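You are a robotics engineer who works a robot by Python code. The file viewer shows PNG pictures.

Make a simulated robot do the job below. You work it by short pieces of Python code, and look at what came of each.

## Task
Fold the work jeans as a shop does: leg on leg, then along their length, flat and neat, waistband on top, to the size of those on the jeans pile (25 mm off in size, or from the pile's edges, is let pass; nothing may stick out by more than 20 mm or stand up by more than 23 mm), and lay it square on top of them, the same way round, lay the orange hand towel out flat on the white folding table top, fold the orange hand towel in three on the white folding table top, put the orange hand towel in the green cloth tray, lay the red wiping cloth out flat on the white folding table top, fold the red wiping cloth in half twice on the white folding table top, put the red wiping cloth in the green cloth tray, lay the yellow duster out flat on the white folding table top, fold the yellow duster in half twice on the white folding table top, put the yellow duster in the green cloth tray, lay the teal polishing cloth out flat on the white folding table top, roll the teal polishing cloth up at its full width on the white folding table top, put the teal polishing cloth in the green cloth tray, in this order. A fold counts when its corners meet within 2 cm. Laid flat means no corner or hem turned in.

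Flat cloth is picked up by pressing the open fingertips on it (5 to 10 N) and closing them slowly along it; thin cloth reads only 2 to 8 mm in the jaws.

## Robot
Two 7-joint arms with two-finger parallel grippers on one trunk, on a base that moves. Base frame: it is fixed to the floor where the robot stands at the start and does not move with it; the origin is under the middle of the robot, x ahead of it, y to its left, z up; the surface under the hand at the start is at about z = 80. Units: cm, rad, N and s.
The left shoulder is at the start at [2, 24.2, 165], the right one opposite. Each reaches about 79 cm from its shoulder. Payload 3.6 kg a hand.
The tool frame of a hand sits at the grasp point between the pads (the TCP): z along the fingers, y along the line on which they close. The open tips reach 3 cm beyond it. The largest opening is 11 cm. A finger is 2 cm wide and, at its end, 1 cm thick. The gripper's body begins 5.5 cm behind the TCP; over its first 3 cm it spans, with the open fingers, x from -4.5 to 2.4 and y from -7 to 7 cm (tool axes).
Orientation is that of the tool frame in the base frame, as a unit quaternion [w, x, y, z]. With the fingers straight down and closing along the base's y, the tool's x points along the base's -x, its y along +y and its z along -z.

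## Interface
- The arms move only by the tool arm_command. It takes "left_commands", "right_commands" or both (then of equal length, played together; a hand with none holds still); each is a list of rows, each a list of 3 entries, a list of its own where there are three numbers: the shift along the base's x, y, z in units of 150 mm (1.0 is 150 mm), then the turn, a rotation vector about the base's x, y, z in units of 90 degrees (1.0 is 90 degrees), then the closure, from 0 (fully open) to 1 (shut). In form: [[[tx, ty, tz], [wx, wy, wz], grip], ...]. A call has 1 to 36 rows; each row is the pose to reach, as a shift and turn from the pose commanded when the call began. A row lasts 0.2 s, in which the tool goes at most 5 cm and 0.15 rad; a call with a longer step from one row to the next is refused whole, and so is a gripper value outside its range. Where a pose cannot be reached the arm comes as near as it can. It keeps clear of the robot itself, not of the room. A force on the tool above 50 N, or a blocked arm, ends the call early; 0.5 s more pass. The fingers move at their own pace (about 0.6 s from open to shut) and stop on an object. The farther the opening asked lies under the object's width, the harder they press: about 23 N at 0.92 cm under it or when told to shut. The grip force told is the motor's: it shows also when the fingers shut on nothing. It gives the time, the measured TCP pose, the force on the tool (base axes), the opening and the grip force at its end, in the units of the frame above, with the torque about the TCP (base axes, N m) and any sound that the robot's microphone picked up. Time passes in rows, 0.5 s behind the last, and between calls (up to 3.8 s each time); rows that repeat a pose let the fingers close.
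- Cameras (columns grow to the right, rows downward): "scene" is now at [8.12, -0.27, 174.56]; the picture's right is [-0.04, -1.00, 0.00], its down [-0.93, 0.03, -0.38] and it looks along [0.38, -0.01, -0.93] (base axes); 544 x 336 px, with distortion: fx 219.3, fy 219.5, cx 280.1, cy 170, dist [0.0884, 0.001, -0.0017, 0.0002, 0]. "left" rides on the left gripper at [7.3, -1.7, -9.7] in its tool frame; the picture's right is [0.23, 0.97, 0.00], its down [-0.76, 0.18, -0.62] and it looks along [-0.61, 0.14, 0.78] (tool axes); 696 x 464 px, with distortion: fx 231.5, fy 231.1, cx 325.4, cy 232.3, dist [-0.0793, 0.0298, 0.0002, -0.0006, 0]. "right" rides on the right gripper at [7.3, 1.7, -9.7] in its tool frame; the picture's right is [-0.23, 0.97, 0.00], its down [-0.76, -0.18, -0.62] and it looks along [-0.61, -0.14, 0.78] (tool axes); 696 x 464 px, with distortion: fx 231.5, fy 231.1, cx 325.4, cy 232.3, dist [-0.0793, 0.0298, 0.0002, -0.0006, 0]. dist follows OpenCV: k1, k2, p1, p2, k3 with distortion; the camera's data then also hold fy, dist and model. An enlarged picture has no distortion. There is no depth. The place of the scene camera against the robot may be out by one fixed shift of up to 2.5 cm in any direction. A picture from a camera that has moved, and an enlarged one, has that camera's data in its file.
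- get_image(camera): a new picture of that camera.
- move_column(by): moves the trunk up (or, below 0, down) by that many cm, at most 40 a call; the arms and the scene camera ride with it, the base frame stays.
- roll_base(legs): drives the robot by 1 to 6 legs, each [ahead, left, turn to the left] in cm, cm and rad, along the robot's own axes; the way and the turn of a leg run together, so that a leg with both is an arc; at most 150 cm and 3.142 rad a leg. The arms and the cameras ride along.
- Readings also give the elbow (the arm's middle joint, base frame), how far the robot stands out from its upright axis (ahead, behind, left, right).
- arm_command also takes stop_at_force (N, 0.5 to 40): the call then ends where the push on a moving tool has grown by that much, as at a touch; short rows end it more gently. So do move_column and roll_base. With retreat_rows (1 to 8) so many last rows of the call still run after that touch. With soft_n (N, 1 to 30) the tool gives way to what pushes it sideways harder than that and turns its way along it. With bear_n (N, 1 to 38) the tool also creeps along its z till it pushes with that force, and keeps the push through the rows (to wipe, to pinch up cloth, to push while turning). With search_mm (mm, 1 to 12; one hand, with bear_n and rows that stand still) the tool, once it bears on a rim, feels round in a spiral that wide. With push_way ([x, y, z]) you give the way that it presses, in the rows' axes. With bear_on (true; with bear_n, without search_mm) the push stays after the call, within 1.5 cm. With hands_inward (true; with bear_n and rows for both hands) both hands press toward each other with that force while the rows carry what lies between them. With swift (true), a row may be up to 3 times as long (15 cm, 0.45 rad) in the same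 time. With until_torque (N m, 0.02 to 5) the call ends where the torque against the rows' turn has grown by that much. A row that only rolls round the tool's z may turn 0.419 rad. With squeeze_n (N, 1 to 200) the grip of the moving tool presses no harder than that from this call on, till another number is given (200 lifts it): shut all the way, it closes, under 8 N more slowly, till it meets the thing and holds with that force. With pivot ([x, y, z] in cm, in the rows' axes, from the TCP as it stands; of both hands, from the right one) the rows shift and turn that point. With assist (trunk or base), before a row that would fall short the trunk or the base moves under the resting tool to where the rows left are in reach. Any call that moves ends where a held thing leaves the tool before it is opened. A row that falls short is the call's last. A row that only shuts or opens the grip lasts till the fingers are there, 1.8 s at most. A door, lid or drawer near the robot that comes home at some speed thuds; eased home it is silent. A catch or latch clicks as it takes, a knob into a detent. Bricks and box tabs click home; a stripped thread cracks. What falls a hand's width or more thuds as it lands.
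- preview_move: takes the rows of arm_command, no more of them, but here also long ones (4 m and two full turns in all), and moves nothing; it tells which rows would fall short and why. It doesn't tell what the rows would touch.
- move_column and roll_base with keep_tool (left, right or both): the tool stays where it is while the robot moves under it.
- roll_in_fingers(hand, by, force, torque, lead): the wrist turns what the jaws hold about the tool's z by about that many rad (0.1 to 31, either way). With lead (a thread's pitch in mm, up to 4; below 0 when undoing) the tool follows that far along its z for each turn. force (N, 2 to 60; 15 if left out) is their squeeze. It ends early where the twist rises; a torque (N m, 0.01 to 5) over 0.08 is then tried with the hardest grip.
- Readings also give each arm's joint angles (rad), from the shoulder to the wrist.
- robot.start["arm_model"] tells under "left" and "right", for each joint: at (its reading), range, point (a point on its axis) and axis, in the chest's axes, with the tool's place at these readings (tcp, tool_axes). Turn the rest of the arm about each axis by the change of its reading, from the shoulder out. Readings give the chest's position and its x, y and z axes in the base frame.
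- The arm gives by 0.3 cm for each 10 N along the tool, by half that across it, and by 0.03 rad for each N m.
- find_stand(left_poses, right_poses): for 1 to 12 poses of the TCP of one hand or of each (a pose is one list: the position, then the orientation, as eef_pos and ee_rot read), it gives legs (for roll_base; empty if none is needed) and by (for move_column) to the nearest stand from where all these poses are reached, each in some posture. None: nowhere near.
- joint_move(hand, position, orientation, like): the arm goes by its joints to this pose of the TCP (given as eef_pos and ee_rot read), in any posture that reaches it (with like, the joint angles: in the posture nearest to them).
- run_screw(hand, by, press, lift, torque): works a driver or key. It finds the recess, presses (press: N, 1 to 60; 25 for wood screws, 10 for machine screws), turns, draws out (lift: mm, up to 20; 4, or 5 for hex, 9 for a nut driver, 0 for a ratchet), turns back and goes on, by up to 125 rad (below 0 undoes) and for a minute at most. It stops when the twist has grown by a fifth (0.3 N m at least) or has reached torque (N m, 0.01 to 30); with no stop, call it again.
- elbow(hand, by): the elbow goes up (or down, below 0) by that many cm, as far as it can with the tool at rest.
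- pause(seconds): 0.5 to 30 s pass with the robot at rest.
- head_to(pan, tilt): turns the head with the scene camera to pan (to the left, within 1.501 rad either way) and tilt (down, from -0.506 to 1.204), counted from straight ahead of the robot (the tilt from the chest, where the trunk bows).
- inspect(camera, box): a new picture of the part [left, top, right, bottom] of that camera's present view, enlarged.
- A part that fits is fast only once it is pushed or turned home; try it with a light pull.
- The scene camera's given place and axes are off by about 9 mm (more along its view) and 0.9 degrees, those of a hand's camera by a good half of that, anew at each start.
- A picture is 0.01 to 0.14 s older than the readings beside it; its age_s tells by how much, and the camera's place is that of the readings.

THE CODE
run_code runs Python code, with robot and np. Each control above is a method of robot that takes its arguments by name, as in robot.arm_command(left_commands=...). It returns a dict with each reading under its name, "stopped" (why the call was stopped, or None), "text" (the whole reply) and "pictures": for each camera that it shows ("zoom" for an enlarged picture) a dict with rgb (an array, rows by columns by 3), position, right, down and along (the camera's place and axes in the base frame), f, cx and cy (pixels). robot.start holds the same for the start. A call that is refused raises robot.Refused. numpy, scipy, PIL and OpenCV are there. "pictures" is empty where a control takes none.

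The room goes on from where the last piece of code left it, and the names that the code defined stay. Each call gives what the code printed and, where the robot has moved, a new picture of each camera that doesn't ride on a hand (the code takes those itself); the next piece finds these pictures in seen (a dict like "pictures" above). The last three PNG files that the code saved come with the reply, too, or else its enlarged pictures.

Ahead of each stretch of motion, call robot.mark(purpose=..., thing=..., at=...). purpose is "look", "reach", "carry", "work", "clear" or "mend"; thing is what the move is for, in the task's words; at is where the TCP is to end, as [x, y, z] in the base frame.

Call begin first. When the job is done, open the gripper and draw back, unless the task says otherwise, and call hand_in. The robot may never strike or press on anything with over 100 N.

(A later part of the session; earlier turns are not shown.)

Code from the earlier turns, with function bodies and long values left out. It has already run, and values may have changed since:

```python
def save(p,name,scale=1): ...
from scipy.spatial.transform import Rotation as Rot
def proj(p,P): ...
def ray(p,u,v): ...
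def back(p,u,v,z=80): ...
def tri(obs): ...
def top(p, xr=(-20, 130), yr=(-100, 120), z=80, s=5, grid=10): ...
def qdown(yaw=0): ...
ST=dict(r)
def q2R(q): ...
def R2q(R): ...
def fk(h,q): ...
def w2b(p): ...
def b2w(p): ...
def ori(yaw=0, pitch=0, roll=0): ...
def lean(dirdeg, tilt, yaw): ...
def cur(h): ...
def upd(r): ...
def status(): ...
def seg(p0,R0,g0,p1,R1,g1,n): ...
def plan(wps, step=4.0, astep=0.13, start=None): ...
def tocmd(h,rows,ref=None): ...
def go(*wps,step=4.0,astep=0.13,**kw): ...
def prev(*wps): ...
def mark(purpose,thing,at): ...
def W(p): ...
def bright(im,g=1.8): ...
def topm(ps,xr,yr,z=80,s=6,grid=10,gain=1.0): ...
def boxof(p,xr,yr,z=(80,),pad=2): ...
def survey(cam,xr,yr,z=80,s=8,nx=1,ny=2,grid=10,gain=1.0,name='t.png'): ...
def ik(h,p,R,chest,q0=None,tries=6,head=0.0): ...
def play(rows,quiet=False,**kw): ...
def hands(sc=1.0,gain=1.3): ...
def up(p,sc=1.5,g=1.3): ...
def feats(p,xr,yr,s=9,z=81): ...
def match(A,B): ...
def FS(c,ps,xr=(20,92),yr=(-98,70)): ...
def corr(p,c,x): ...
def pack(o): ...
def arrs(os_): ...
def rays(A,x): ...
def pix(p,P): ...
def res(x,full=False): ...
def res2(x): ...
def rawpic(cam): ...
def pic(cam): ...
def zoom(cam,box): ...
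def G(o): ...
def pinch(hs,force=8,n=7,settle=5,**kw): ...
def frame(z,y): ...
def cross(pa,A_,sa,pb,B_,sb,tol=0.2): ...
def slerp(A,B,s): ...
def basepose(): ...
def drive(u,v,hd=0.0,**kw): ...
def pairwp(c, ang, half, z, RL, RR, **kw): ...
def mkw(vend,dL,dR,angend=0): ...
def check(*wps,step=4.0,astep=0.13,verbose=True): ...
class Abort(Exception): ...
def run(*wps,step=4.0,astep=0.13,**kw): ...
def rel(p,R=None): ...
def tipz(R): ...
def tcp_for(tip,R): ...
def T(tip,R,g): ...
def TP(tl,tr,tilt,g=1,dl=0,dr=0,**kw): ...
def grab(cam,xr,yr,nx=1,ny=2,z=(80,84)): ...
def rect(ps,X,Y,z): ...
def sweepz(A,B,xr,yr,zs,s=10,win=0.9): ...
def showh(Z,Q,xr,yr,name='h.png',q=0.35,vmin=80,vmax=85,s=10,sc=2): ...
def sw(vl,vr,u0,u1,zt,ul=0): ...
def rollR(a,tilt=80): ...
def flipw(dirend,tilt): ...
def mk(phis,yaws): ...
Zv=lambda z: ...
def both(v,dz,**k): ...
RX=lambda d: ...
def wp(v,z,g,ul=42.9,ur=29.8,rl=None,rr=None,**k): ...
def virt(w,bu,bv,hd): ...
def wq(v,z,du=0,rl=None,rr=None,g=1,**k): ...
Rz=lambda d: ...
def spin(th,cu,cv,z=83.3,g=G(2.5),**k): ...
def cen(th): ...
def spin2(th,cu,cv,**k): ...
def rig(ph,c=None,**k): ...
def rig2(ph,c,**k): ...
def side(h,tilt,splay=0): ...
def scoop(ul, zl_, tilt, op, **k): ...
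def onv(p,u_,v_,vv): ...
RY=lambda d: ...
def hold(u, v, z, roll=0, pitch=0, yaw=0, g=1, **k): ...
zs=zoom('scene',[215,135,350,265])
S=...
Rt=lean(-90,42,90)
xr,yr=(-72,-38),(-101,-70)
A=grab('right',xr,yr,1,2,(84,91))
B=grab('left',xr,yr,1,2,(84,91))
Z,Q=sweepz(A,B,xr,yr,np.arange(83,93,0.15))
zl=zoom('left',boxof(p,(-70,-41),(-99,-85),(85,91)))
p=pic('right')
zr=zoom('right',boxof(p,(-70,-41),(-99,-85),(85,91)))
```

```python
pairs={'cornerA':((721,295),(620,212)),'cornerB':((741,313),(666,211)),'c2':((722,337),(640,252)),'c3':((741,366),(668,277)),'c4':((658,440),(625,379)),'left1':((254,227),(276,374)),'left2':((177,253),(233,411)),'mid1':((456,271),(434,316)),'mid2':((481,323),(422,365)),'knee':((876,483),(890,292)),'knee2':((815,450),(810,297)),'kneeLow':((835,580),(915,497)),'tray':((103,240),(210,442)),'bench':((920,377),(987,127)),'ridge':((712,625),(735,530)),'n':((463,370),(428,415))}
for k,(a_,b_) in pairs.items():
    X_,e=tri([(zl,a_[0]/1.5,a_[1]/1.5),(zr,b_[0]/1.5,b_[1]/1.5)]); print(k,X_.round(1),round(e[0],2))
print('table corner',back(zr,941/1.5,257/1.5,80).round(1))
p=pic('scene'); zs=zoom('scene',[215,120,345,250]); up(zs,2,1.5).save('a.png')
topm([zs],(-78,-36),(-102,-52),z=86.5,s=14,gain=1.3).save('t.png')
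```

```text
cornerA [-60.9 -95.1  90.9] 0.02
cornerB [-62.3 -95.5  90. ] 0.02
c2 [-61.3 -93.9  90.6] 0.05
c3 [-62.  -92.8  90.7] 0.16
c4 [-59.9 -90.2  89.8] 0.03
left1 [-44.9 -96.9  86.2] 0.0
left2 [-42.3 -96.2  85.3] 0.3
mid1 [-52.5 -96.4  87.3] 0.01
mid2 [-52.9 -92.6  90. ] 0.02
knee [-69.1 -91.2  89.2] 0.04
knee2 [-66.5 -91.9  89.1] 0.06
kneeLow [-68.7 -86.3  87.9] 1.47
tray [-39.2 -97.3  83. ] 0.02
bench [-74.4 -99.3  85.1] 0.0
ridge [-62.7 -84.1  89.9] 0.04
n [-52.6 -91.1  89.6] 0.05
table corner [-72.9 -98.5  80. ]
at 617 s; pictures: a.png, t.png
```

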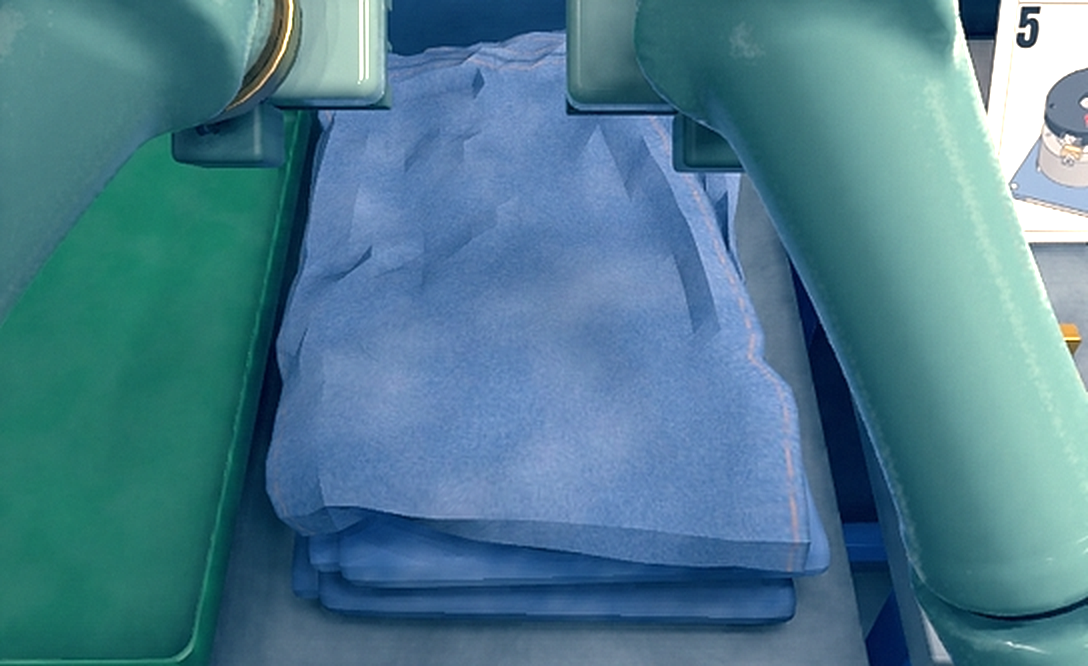

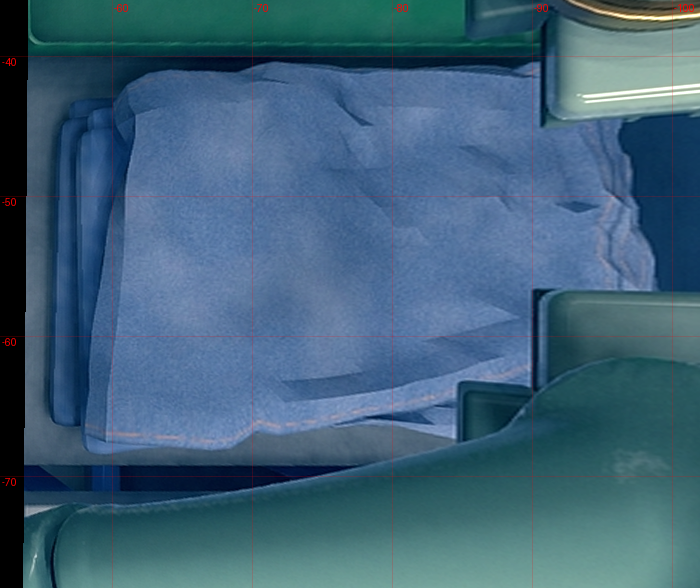

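```python
mark('work','work jeans (press flat)',(-63.5,-89.5,89))
Rp=lean(-90,40,90)
run(dict(left=((-43,-76,105),Rt,G(5)),right=T((-63.6,-91.2,92.5),Rp,G(4.6)),step=4),quiet=True)
r=run(dict(right=T((-63.6,-91.6,86.3),Rp,G(4.6)),step=1.5),stop_at_force=14)
p=pic('left'); zl=zoom('left',boxof(p,(-70,-48),(-99,-80),(85,91))); up(zl,1.2,1.5).save('c.png')
run(dict(right=T((-63.3,-88,95),Rp,G(4.6)),step=3),dict(right=((-63,-76,104),Rt,G(5)),step=4),quiet=True)
xr,yr=(-72,-38),(-101,-72)
A=grab('right',xr,yr,1,2,(84,91)); B=grab('left',xr,yr,1,2,(84,91))
Z,Q=sweepz(A,B,xr,yr,np.arange(83,93,0.15)); showh(Z,Q,xr,yr,'h.png',vmin=84,vmax=92,sc=3)
p=pic('right'); zr=zoom('right',boxof(p,(-70,-41),(-99,-85),(85,91))); up(zr,1.5,1.5).save('b.png')
```

```text
> stops so far: 1
  > stops so far: 1 | stopped in row 5 (right hand): the force on the tool changed by as much as was asked; the commanded pose now lies on the row's line, as far along as the tool got
STOPPED stopped in row 5 (right hand): the force on the tool changed by as much as was asked; the commanded pose now lies on the row's line, as far along as the tool got
left p [-43.  -76.  105.2] z [-0.   -0.67 -0.74] y [-1. -0.  0.] F [0.8 1.2 0. ] open 5.0 gf 0.0 q [ 0.88  0.28 -0.66  1.92  1.03 -2.2  -1.64] elb [-24. -49. 103.]
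right p [-63.4 -89.8  90.2] z [ 0.02 -0.65 -0.76] y [-1.   -0.01 -0.02] F [2.  0.4 6. ] open 4.06 gf 1.3 q [ 1.05  0.01 -0.8   0.88  0.55 -1.21 -2.13] elb [-78. -52. 106.]
base [-55.7 -20. ] -1.566 chest [-55.8 -24.  123. ] stands [72.5, 31.1, 38.2, 30.8] t 622.6 stopped stopped in row 5 (right hand): the force on the tool changed by as much as was asked; the commanded pose now lies on the row's line, as far along as the tool got
  > stops so far: 1
at 625 s; pictures: scene, c.png, h.png, b.png
```

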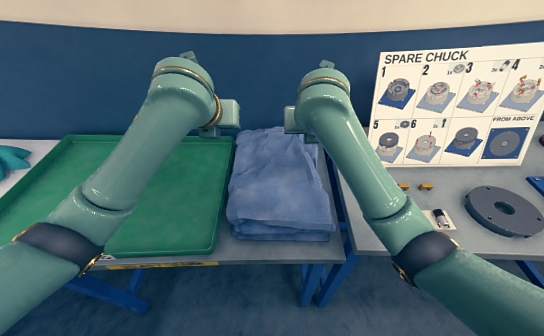

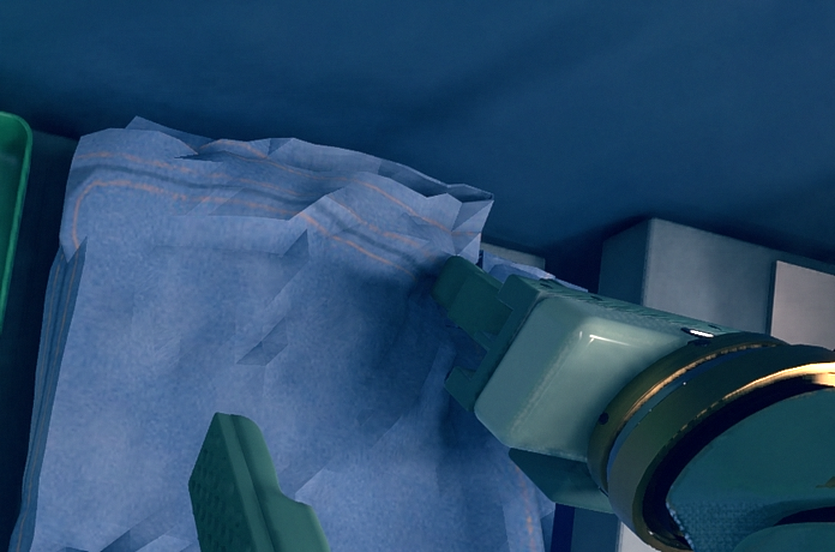

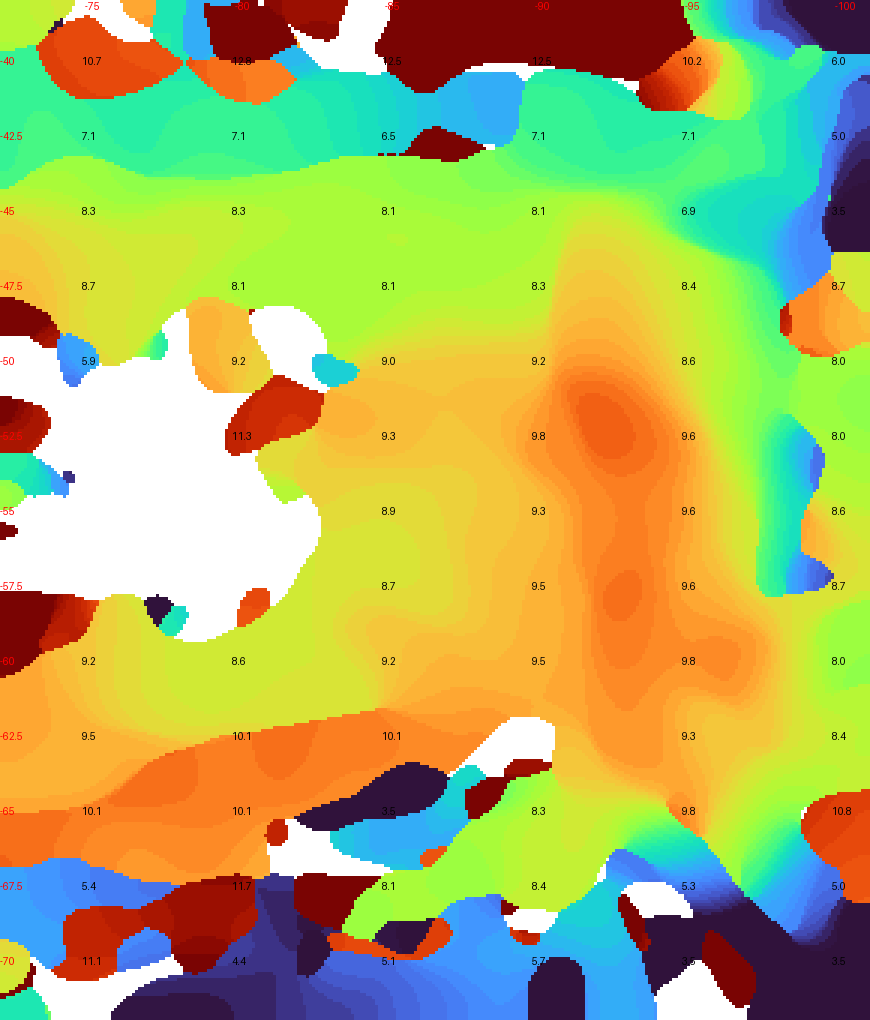

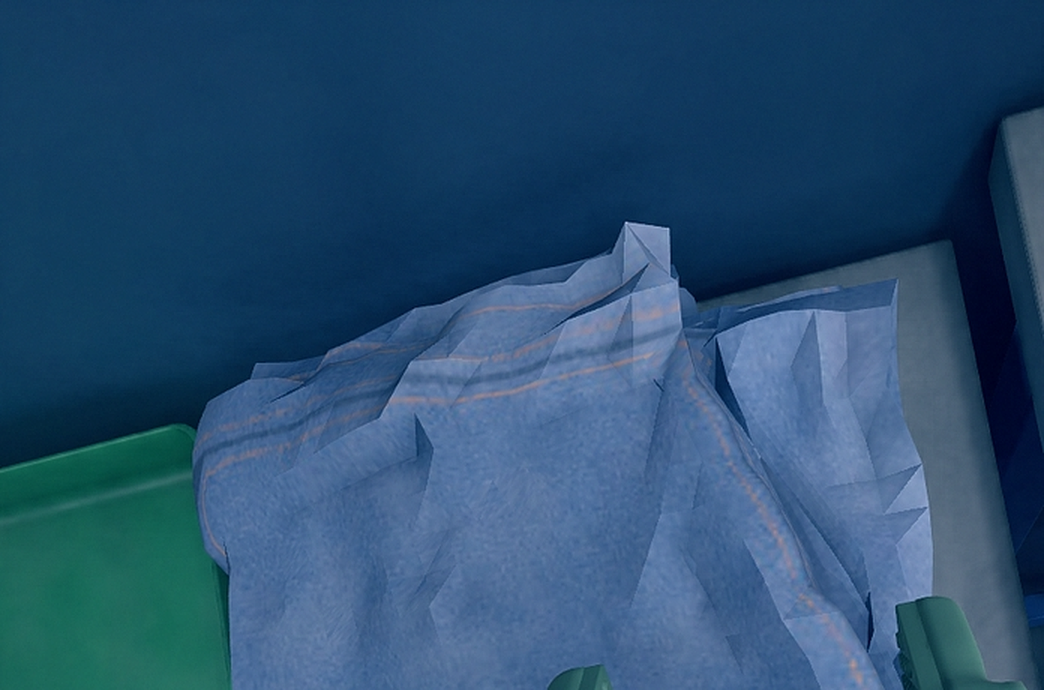

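```python
Rq=lean(-90,30,90)
run(dict(left=T((-50.5,-91.8,92),Rp,G(3)),right=T((-65,-70,100),Rq,G(1.5)),step=4),quiet=True)
r=run(dict(left=T((-50.8,-92.3,86.3),Rp,G(3)),step=1.5),stop_at_force=12,quiet=True); print(cur('left')[0].round(1),ST['left_force'] if 'left_force' in ST else '')
run(dict(left=T((-49,-86,96),Rp,G(3)),step=3),dict(left=((-44,-66,104),Rt,G(5)),right=T((-64,-82,92),Rq,G(1.5)),step=4),quiet=True)
r=run(dict(right=T((-64,-82.3,86.3),Rq,G(1.5)),step=1.5),stop_at_force=12,quiet=True); print(cur('right')[0].round(1))
run(dict(right=T((-64.3,-80,92),Rq,G(1.5)),step=3),dict(right=T((-65,-74.5,92),Rq,G(1.5)),step=3),quiet=True)
r=run(dict(right=T((-65,-74.8,86.3),Rq,G(1.5)),step=1.5),stop_at_force=12,quiet=True); print(cur('right')[0].round(1))
run(dict(right=T((-64.5,-72,94),Rq,G(3)),step=3),dict(right=((-63,-61,103),Rt,G(8)),left=((-45,-61,103),Rt,G(8)),step=4))
xr,yr=(-72,-38),(-90,-56)
A=grab('right',xr,yr,1,2,(84,91)); B=grab('left',xr,yr,1,2,(84,91))
Z,Q=sweepz(A,B,xr,yr,np.arange(83,93,0.15)); showh(Z,Q,xr,yr,'h.png',vmin=84,vmax=92,sc=3)
topm(A,(-74,-36),(-102,-54),z=88.5,s=16,grid=5,gain=1.4).save('t.png')
```

```text
> stops so far: 1
  > stops so far: 1 | stopped in row 4 (left hand): the force on the tool changed by as much as was asked; the commanded pose now lies on the row's line, as far along as the tool got
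STOPPED stopped in row 4 (left hand): the force on the tool changed by as much as was asked; the commanded pose now lies on the row's line, as far along as the tool got
[-50.8 -90.3  90.3] 
  > stops so far: 1
  > stops so far: 1 | stopped in row 4 (right hand): the force on the tool changed by as much as was asked; the commanded pose now lies on the row's line, as far along as the tool got
STOPPED stopped in row 4 (right hand): the force on the tool changed by as much as was asked; the commanded pose now lies on the row's line, as far along as the tool got
[-63.8 -80.8  90.1]
  > stops so far: 1
  > stops so far: 1 | stopped in row 4 (right hand): the force on the tool changed by as much as was asked; the commanded pose now lies on the row's line, as far along as the tool got
STOPPED stopped in row 4 (right hand): the force on the tool changed by as much as was asked; the commanded pose now lies on the row's line, as far along as the tool got
[-65.  -73.3  90.2]
  > stops so far: 1
left p [-44.9 -60.8 102.9] z [-0.   -0.67 -0.74] y [-1. -0.  0.] F [-0.7  0.5 -1. ] open 8.01 gf 0.0 q [ 0.46  0.11 -0.67  2.43  1.1  -2.84 -1.28] elb [-30. -39.  94.]
right p [-63.2 -60.8 102.7] z [-0.01 -0.66 -0.75] y [-1.    0.01  0.  ] F [-0.2  0.1  0.1] open 8.02 gf 0.1 q [ 0.39 -0.07 -0.68  2.35  0.79 -2.71 -1.53] elb [-76. -37.  93.]
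base [-55.7 -20. ] -1.566 chest [-55.7 -24.  123. ] stands [43.6, 31.1, 33.3, 30.3] t 640.9 stopped None
at 641 s; pictures: scene, h.png, t.png
```

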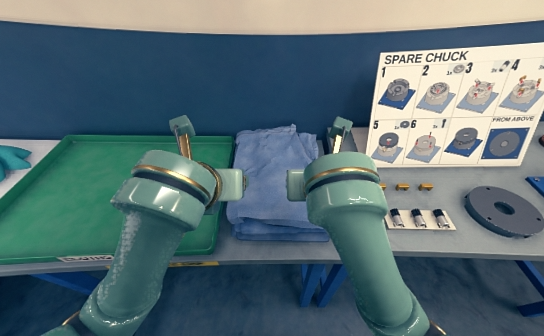

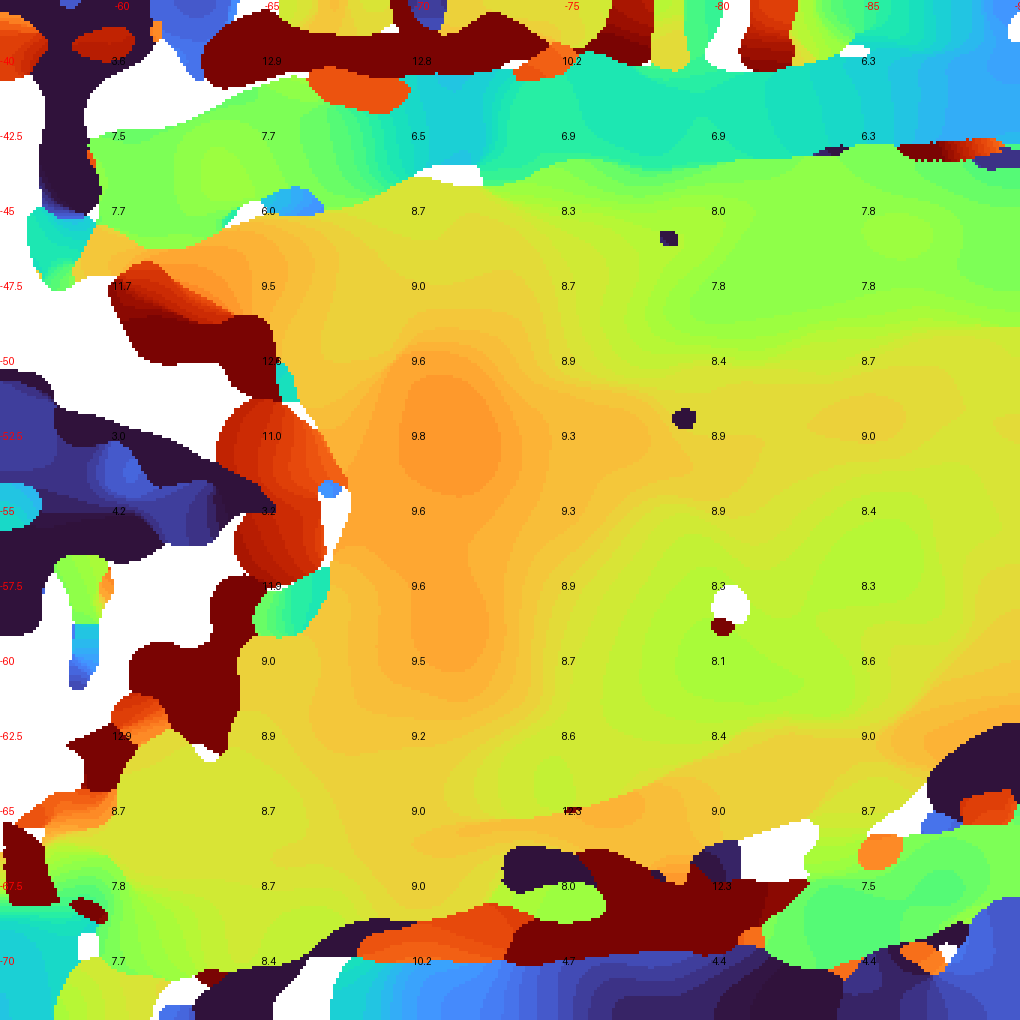

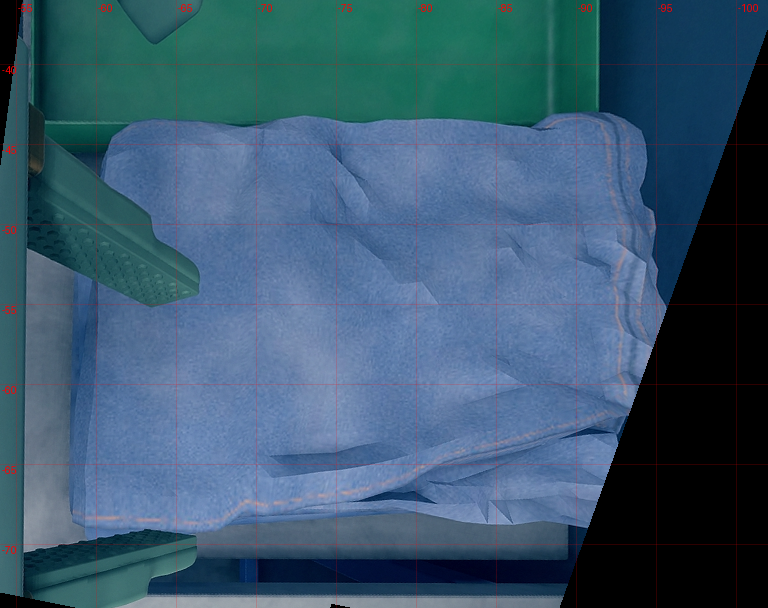

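```python
Rq=lean(-90,20,90)
run(dict(right=T((-56.3,-70.5,92),Rq,G(5.5)),left=((-38,-62,102),Rq,G(3)),step=4),quiet=True)
r=run(dict(right=T((-56.3,-70.7,86.3),Rq,G(5.5)),step=1.5),stop_at_force=14,quiet=True); print(cur('right')[0].round(1))
run(dict(right=T((-58,-69,94),Rq,G(5.5)),step=3),dict(right=((-66,-63,103),lean(-90,35,90),G(8)),left=T((-48.7,-64,92),Rq,G(3)),step=4),quiet=True)
r=run(dict(left=T((-48.7,-63.7,86.0),Rq,G(3)),step=1.5),stop_at_force=10,quiet=True); print(cur('left')[0].round(1))
mark('clear','work jeans',(-45,-61,103))
run(dict(left=T((-48,-63,94),Rq,G(4)),step=3),dict(left=((-44,-63,103),lean(-90,35,90),G(8)),step=4))
xr,yr=(-72,-38),(-98,-56)
A=grab('right',xr,yr,1,2,(84,91)); B=grab('left',xr,yr,1,2,(84,91))
Z,Q=sweepz(A,B,xr,yr,np.arange(83,93,0.15)); showh(Z,Q,xr,yr,'h.png',vmin=84,vmax=92,sc=2)
p=pic('scene'); zs=zoom('scene',[215,120,345,250]); up(zs,2,1.5).save('a.png')
topm(B,(-74,-36),(-102,-54),z=86.5,s=16,grid=5,gain=1.4).save('t.png')
```

```text
PREVIEW(4 rows): left hand would fall short: row 2, 3, 4 (row 2: the arm would meet the robot's body; short by 2.0 cm and 0.105 rad; another posture of the arm reaches the last pose; with assist the robot looks for a place from which the rows are in reach)
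Traceback (most recent call last):
  File "code195", line 3, in <module>
    run(dict(right=T((-56.3,-70.5,92),Rq,G(5.5)),left=((-38,-62,102),Rq,G(3)),step=4),quiet=True)
    ~~~^^^^^^^^^^^^^^^^^^^^^^^^^^^^^^^^^^^^^^^^^^^^^^^^^^^^^^^^^^^^^^^^^^^^^^^^^^^^^^^^^^^^^^^^^^
  File "code52", line 12, in run
    if not check(*wps,step=step,astep=astep): raise Abort('preview')
                                              ^^^^^^^^^^^^^^^^^^^^^^
Abort: preview
at 641 s; pictures: scene
```

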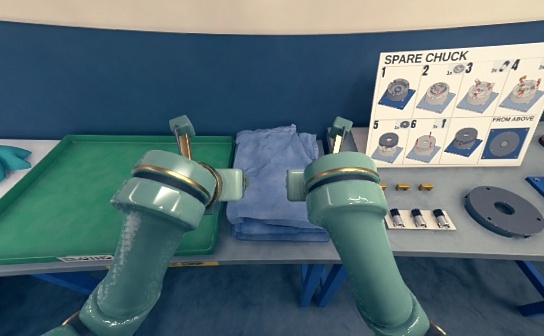

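```python
Rq=lean(-90,28,90)
run(dict(right=T((-56.3,-70.5,92),Rq,G(5.5)),left=((-39,-67,101),lean(-90,35,90),G(3)),step=4),quiet=True)
r=run(dict(right=T((-56.3,-70.7,86.3),Rq,G(5.5)),step=1.5),stop_at_force=14,quiet=True); print(cur('right')[0].round(1))
run(dict(right=T((-58,-69,94),Rq,G(5.5)),step=3),dict(right=((-66,-65,103),lean(-90,38,90),G(8)),left=T((-48.7,-64,92),Rq,G(3)),step=4),quiet=True)
r=run(dict(left=T((-48.7,-63.7,86.0),Rq,G(3)),step=1.5),stop_at_force=10,quiet=True); print(cur('left')[0].round(1))
mark('clear','work jeans',(-45,-64,103))
run(dict(left=T((-48,-64,94),Rq,G(4)),step=3),dict(left=((-44,-64,103),lean(-90,38,90),G(8)),step=4))
xr,yr=(-72,-38),(-98,-56)
A=grab('right',xr,yr,1,2,(84,91)); B=grab('left',xr,yr,1,2,(84,91))
Z,Q=sweepz(A,B,xr,yr,np.arange(83,93,0.15)); showh(Z,Q,xr,yr,'h.png',vmin=84,vmax=92,sc=2)
p=pic('scene'); zs=zoom('scene',[215,120,345,250]); up(zs,2,1.5).save('a.png')
topm(B,(-74,-36),(-102,-54),z=86.5,s=16,grid=5,gain=1.4).save('t.png')
```

```text
> stops so far: 1
  > stops so far: 1 | stopped in row 4 (right hand): the force on the tool changed by as much as was asked; the commanded pose now lies on the row's line, as far along as the tool got
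STOPPED stopped in row 4 (right hand): the force on the tool changed by as much as was asked; the commanded pose now lies on the row's line, as far along as the tool got
[-56.2 -69.3  90.4]
  > stops so far: 1
  > stops so far: 1 | stopped in row 4 (left hand): the force on the tool changed by as much as was asked; the commanded pose now lies on the row's line, as far along as the tool got
STOPPED stopped in row 4 (left hand): the force on the tool changed by as much as was asked; the commanded pose now lies on the row's line, as far along as the tool got
[-48.9 -62.5  90.5]
  > stops so far: 1
left p [-44.  -64.  102.7] z [-0.01 -0.61 -0.79] y [-1.    0.01  0.  ] F [-0.4 -0.2 -0.9] open 7.98 gf 0.0 q [ 0.55  0.14 -0.58  2.32  1.24 -2.8  -1.3 ] elb [-28. -41.  96.]
right p [-65.9 -65.3 102.8] z [-0.   -0.61 -0.79] y [-1. -0.  0.] F [ 0.3  0.4 -0.9] open 8.06 gf 0.0 q [ 0.49 -0.04 -0.51  2.24  0.98 -2.72 -1.58] elb [-77. -40.  95.]
base [-55.7 -20. ] -1.566 chest [-55.7 -24.  123. ] stands [47.9, 31.1, 34.3, 30.1] t 651.6 stopped None
at 652 s; pictures: scene, h.png, a.png, t.png
```

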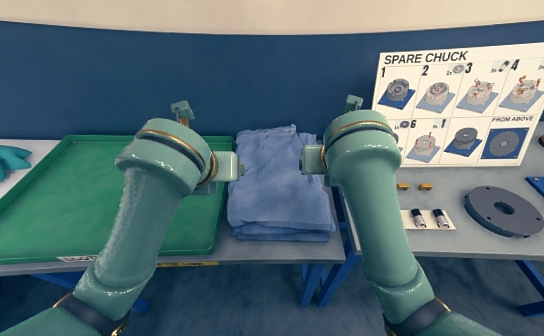

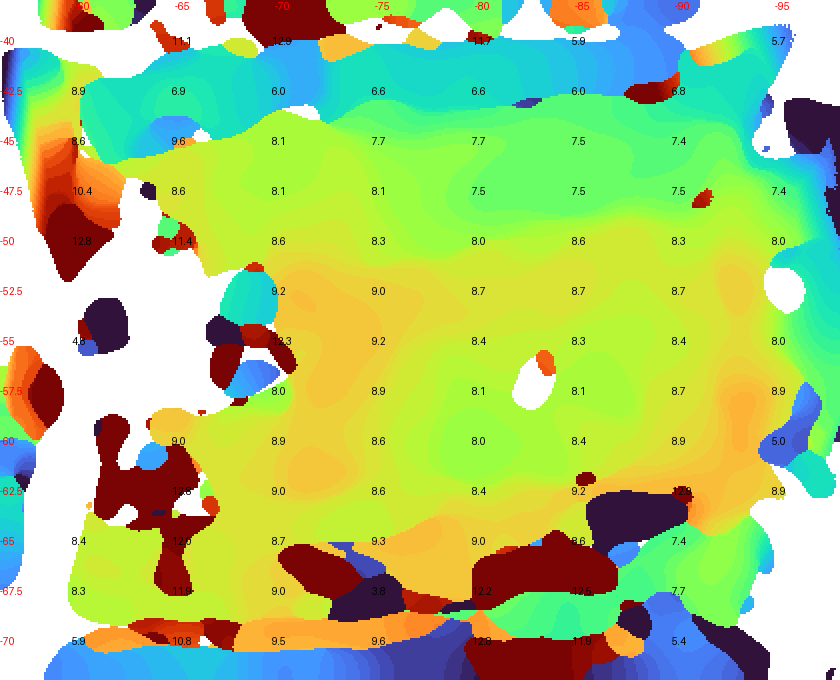

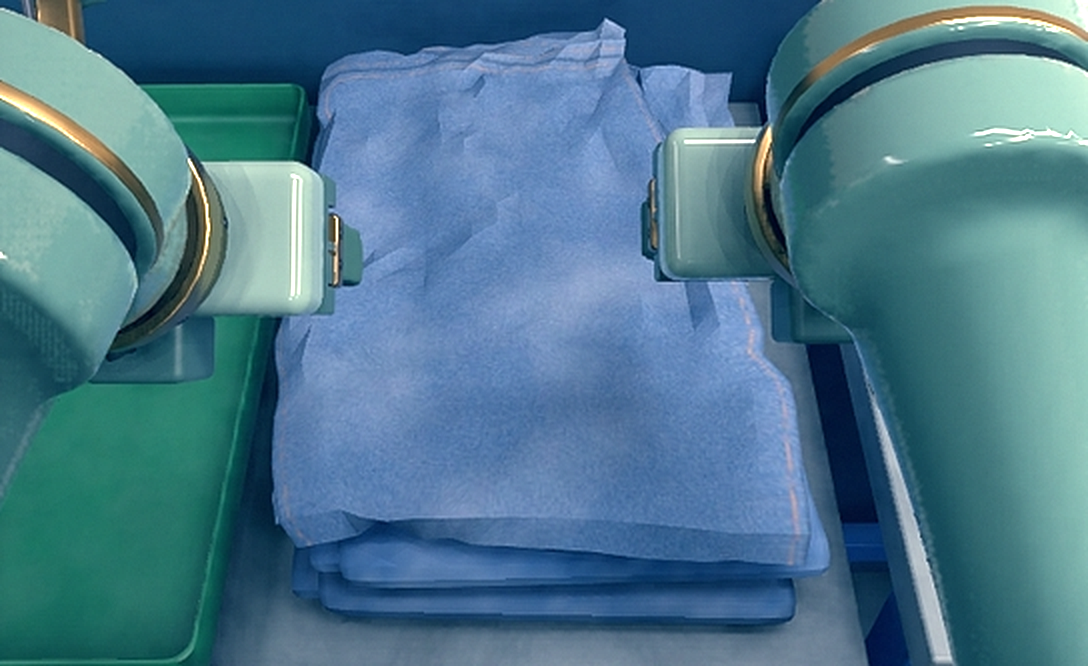

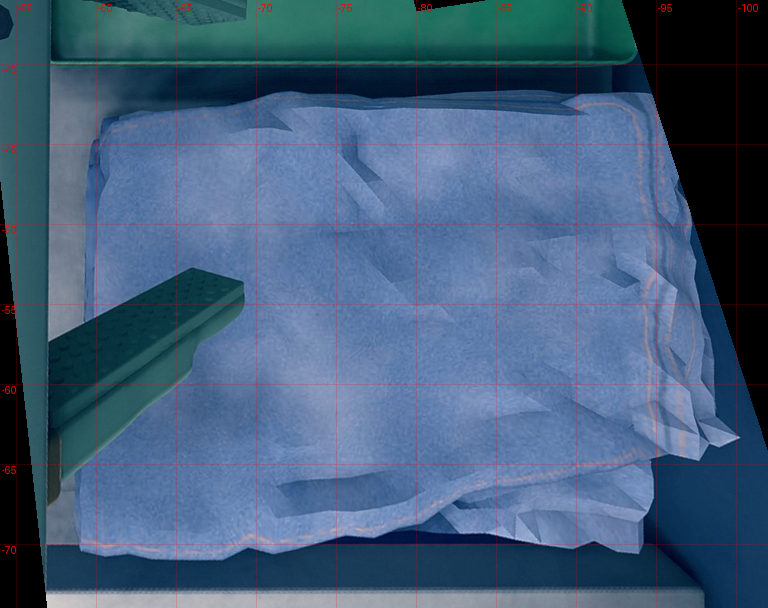

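```python
def drives(pts,**kw):
    u0,v0,a0=basepose(); legs=[]
    for u,v,hd in pts:
        d=Rot.from_euler('z',-a0).apply([u-u0,v-v0,0]); da=np.radians(hd)-a0
        if abs(da)>1e-3: d=Rot.from_euler('z',-da/2).apply(d)*((da/2)/np.sin(da/2))
        legs.append([float(d[0]),float(d[1]),float(da)]); u0,v0,a0=u,v,np.radians(hd)
    r=upd(robot.roll_base(legs=legs,**kw))
    if r['stopped']: print('STOPPED',r['stopped'])
    status(); return r
def B2(x,y,z,R=None):
    # pose given in the robot's own axes -> table frame
    u0,v0,a0=basepose(); Rb=Rot.from_euler('z',a0); p=Rb.apply([x,y,0])+[u0,v0,z]
    return p if R is None else (p,Rb*R)
mark('reach','orange hand towel',(50,50,95))
run(dict(left=B2(42,30,106,lean(0,38,180))+(G(5),),right=B2(42,-26,106,lean(0,38,180))+(G(5),),step=4),quiet=True)
drives([(-40,-8,-60),(-3,24,8)])
ps=survey('scene',(20,90),(20,85),z=81,s=12,nx=2,ny=1,gain=1.2)
a,b=hands()
```

```text
PREVIEW(5 rows): right hand would fall short: row 3, 4, 5 (row 3: the arm would meet the robot's body; short by 1.8 cm and 0.0 rad; another posture of the arm reaches the last pose; with assist the robot looks for a place from which the rows are in reach)
Traceback (most recent call last):
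  File "code197", line 16, in <module>
    run(dict(left=B2(42,30,106,lean(0,38,180))+(G(5),),right=B2(42,-26,106,lean(0,38,180))+(G(5),),step=4),quiet=True)
    ~~~^^^^^^^^^^^^^^^^^^^^^^^^^^^^^^^^^^^^^^^^^^^^^^^^^^^^^^^^^^^^^^^^^^^^^^^^^^^^^^^^^^^^^^^^^^^^^^^^^^^^^^^^^^^^^^^
  File "code52", line 12, in run
    if not check(*wps,step=step,astep=astep): raise Abort('preview')
                                              ^^^^^^^^^^^^^^^^^^^^^^
Abort: preview
at 652 s; pictures: scene
```

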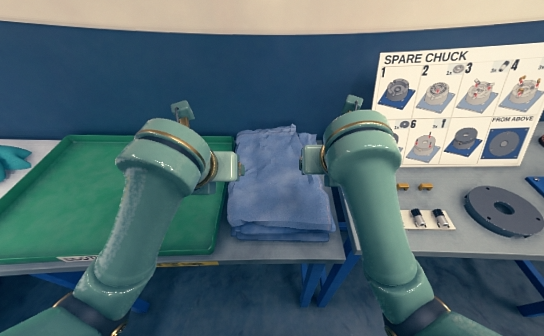

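```python
drives([(-40,-8,-60),(-3,24,8)])
ps=survey('scene',(20,90),(20,85),z=81,s=12,nx=2,ny=1,gain=1.2)
a,b=hands()
```

```text
left p [ 37.5  42.5 102.6] z [ 0.6   0.1  -0.79] y [ 0.16 -0.99  0.  ] F [0.  0.1 0.4] open 7.98 gf 0.0 q [ 0.55  0.14 -0.58  2.31  1.24 -2.81 -1.3 ] elb [13. 54. 96.]
right p [ 42.4  21.  102.6] z [ 0.6  0.1 -0.8] y [ 0.17 -0.99  0.01] F [ 0.9  0.2 -1.1] open 8.06 gf 0.0 q [ 0.49 -0.04 -0.51  2.24  0.98 -2.72 -1.58] elb [19.  6. 95.]
base [-3.7 23.5] 0.166 chest [1.000e-01 2.410e+01 1.229e+02] stands [48.0, 31.6, 34.2, 30.1] t 656.8 stopped None
at 657 s; pictures: scene, t.png, hands.png
```

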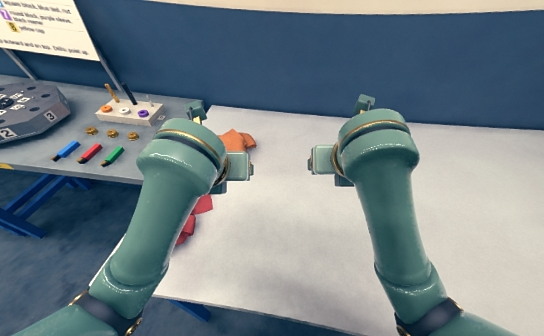

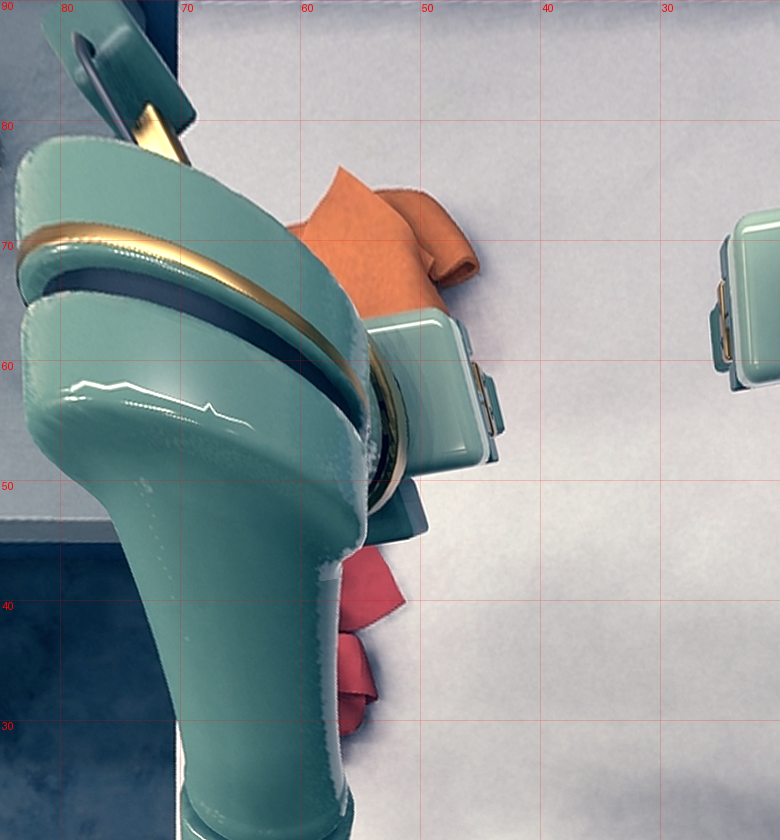

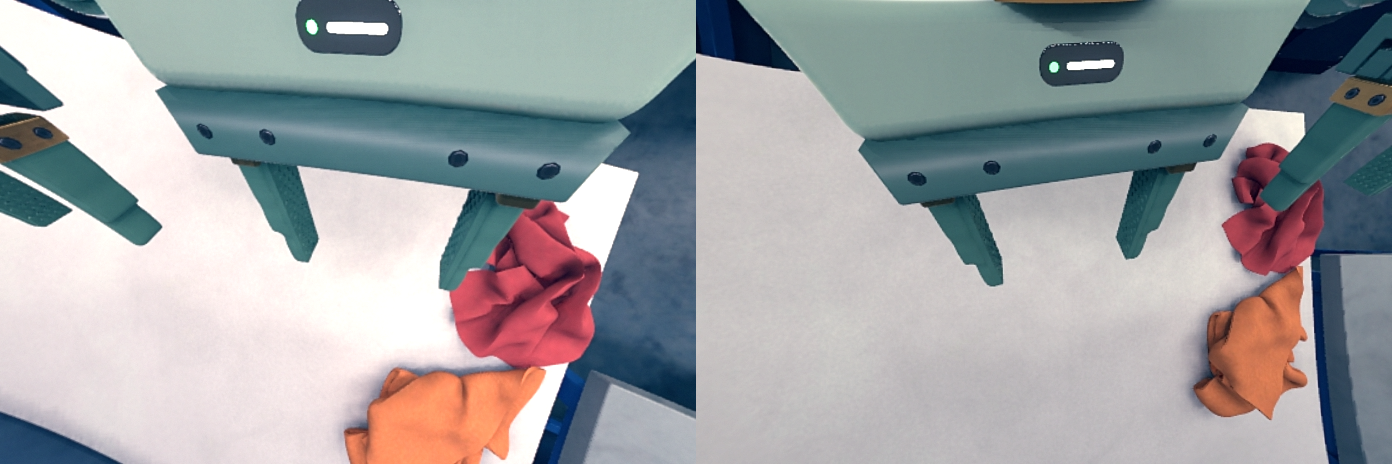

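```python
p=pic('right'); zr=zoom('right',boxof(p,(47,78),(45,72),(80,86))); up(zr,1.5,1.2).save('b.png')
p=pic('left'); zl=zoom('left',boxof(p,(47,70),(45,72),(80,86))); up(zl,1.5,1.2).save('c.png')
topm([zr],(42,82),(40,76),z=82,s=20,grid=5,gain=1.2).save('t.png')
```

```text
at 657 s; pictures: b.png, c.png, t.png
```

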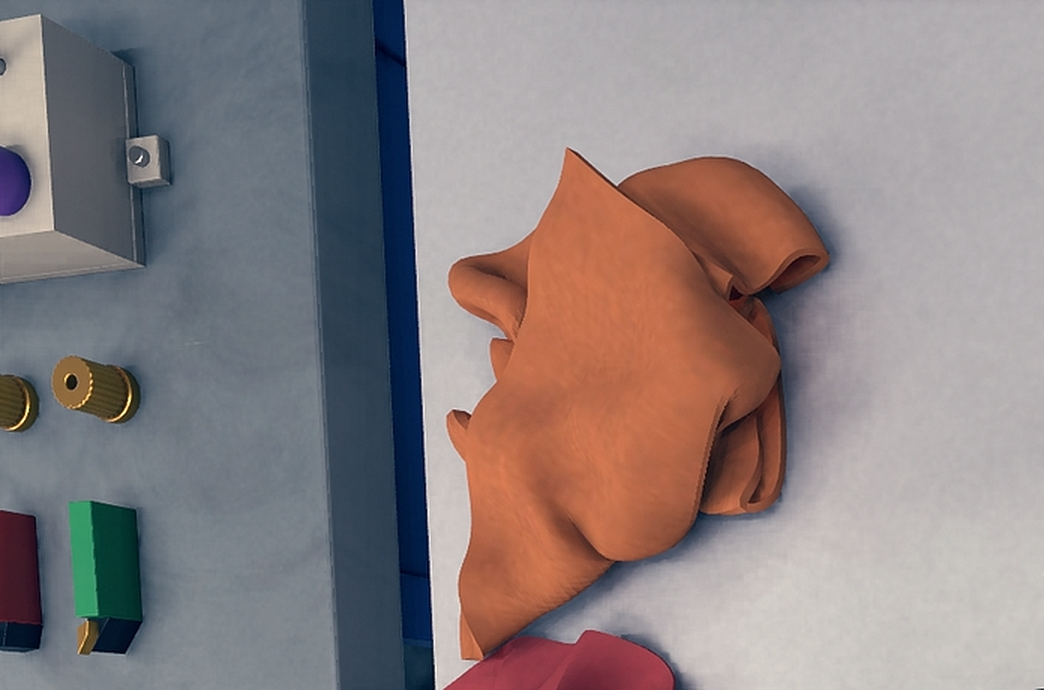

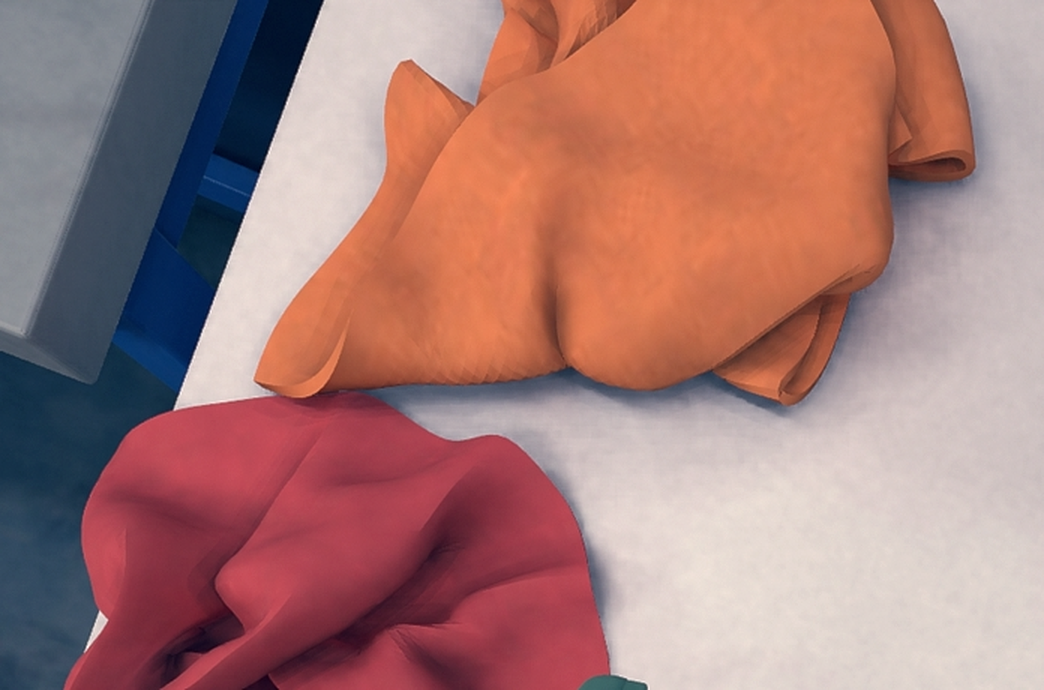

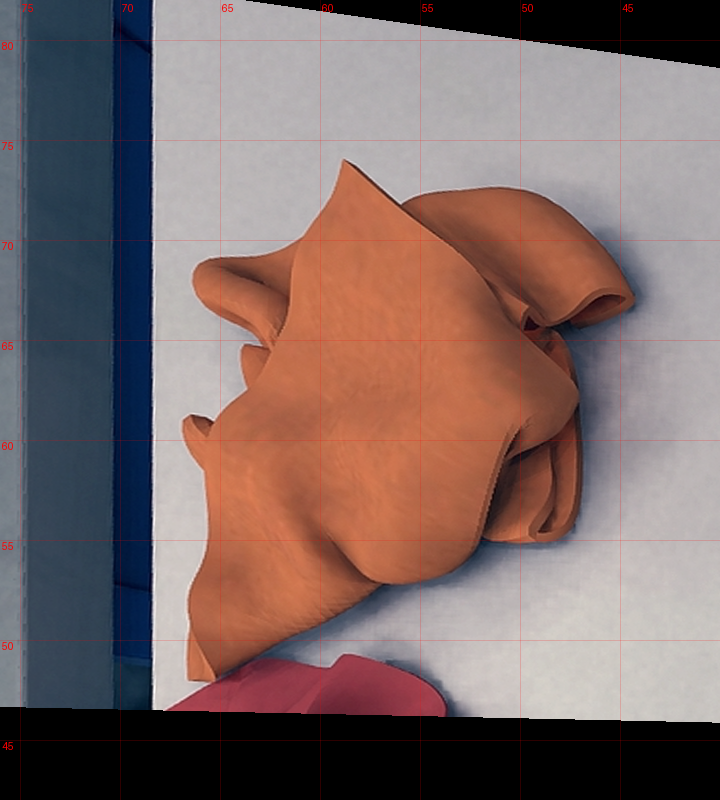

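```python
drive(-0.5,25,5)
Rc=lean(3,41,183)
mark('reach','orange hand towel (top corner)',(68,56,86))
run(dict(left=T((58,52,95),Rc,G(5)),right=((45,18,103),lean(10,38,190),G(5)),step=4),dict(left=T((66,56,89.5),Rc,G(5)),step=3))
p=pic('left'); zl=zoom('left',boxof(p,(62,78),(48,66),(80,86))); up(zl,1.5,1.2).save('c.png')
p=pic('right'); zr2=zoom('right',boxof(p,(62,78),(48,66),(80,86))); up(zr2,1.5,1.2).save('b.png')
```

```text
left p [ 41.9  40.6 102.6] z [ 0.61  0.05 -0.79] y [ 0.08 -1.    0.  ] F [ 0.3 -0.4  0.1] open 7.98 gf 0.1 q [ 0.55  0.14 -0.58  2.31  1.24 -2.81 -1.3 ] elb [18. 54. 96.]
right p [ 45.2  18.6 102.6] z [ 0.6   0.05 -0.8 ] y [ 0.09 -1.    0.  ] F [-0.5  0.3 -0.1] open 8.06 gf 0.2 q [ 0.49 -0.04 -0.51  2.24  0.98 -2.72 -1.58] elb [21.  6. 95.]
base [-0.9 25.2] 0.089 chest [  3.2  25.3 123. ] stands [48.0, 32.8, 34.2, 30.1] t 658.1 stopped None
  > stops so far: 1
left p [64.  56.  91.9] z [ 0.65  0.03 -0.76] y [ 0.05 -1.    0.  ] F [-1.1 -0.6  0. ] open 4.99 gf 0.0 q [ 0.88  0.43 -0.65  1.27  0.8  -1.27 -2.35] elb [ 24.  63. 104.]
right p [ 44.9  18.2 103.1] z [ 0.61  0.11 -0.78] y [ 0.17 -0.99 -0.  ] F [-0.9 -0.1  0.3] open 5.02 gf 0.0 q [ 0.5   0.01 -0.48  2.28  1.04 -2.67 -1.65] elb [21.  4. 95.]
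base [-0.9 25.2] 0.089 chest [  3.2  25.2 123.1] stands [70.3, 32.8, 43.3, 30.4] t 660.4 stopped None
at 660 s; pictures: scene, c.png, b.png
```

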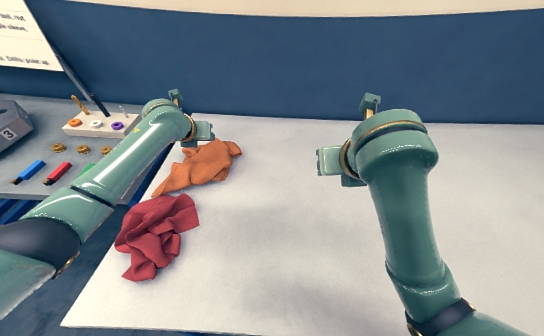

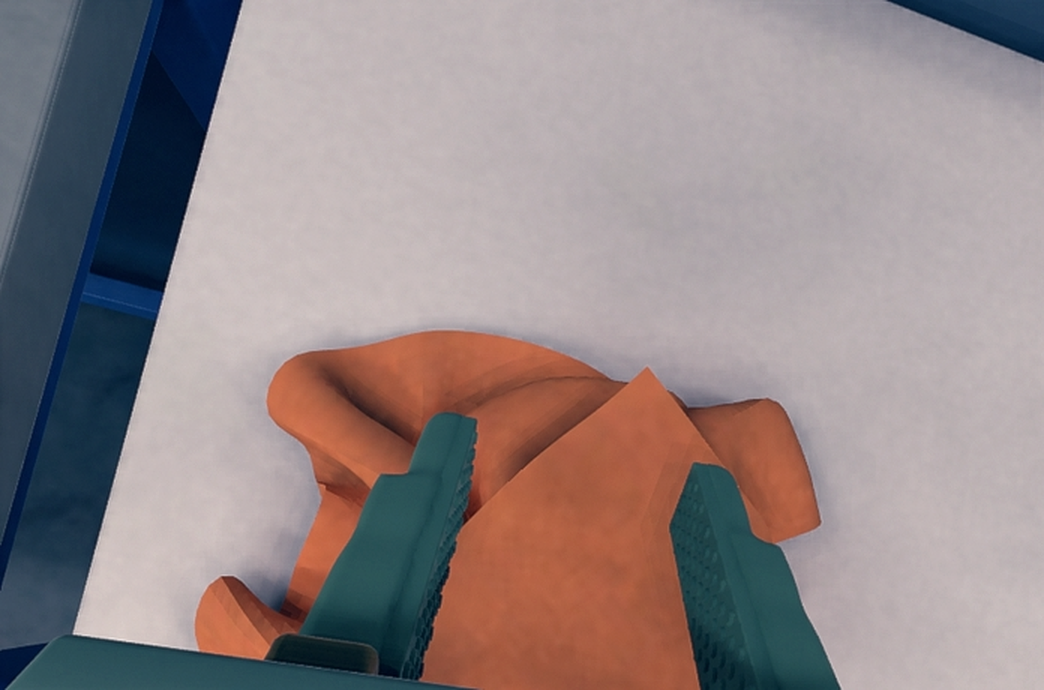

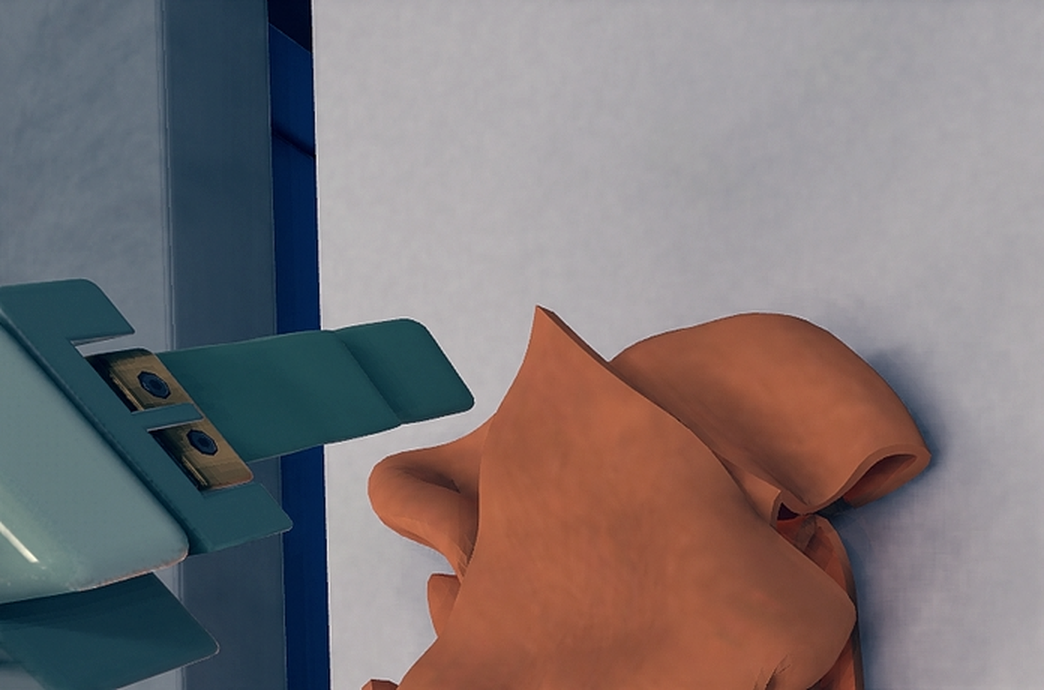

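```python
Xc,e=tri([(zl,647/1.5,367/1.5),(zr2,537/1.5,306/1.5)]); print(Xc.round(1),e)
print(tri([(zl,647/1.5,367/1.5),(zr,567/1.5,149/1.5)]))
print('fold',tri([(zl,820/1.5,523/1.5),(zr2,930/1.5,457/1.5)]), tri([(zl,775/1.5,399/1.5),(zr2,790/1.5,316/1.5)]))
xr,yr=(58,78),(44,68)
Z,Q=sweepz([zl],[zr2],xr,yr,np.arange(79.8,90,0.15)); showh(Z,Q,xr,yr,'h.png',vmin=80,vmax=88,sc=3)
```

```text
[70.5 54.4 85.8] [np.float64(0.13952733202291223), np.float64(0.13952733202290668)]
(array([70.5247144 , 54.38336259, 85.77456091]), [np.float64(0.08128777538234795), np.float64(0.0812877753823562)])
fold (array([68.03228396, 45.14860471, 80.7034062 ]), [np.float64(0.22205799574588825), np.float64(0.22205799574588245)]) (array([71.89739997, 48.78772487, 82.44592427]), [np.float64(0.15586724363108295), np.float64(0.15586724363107432)])
at 660 s; pictures: h.png
```

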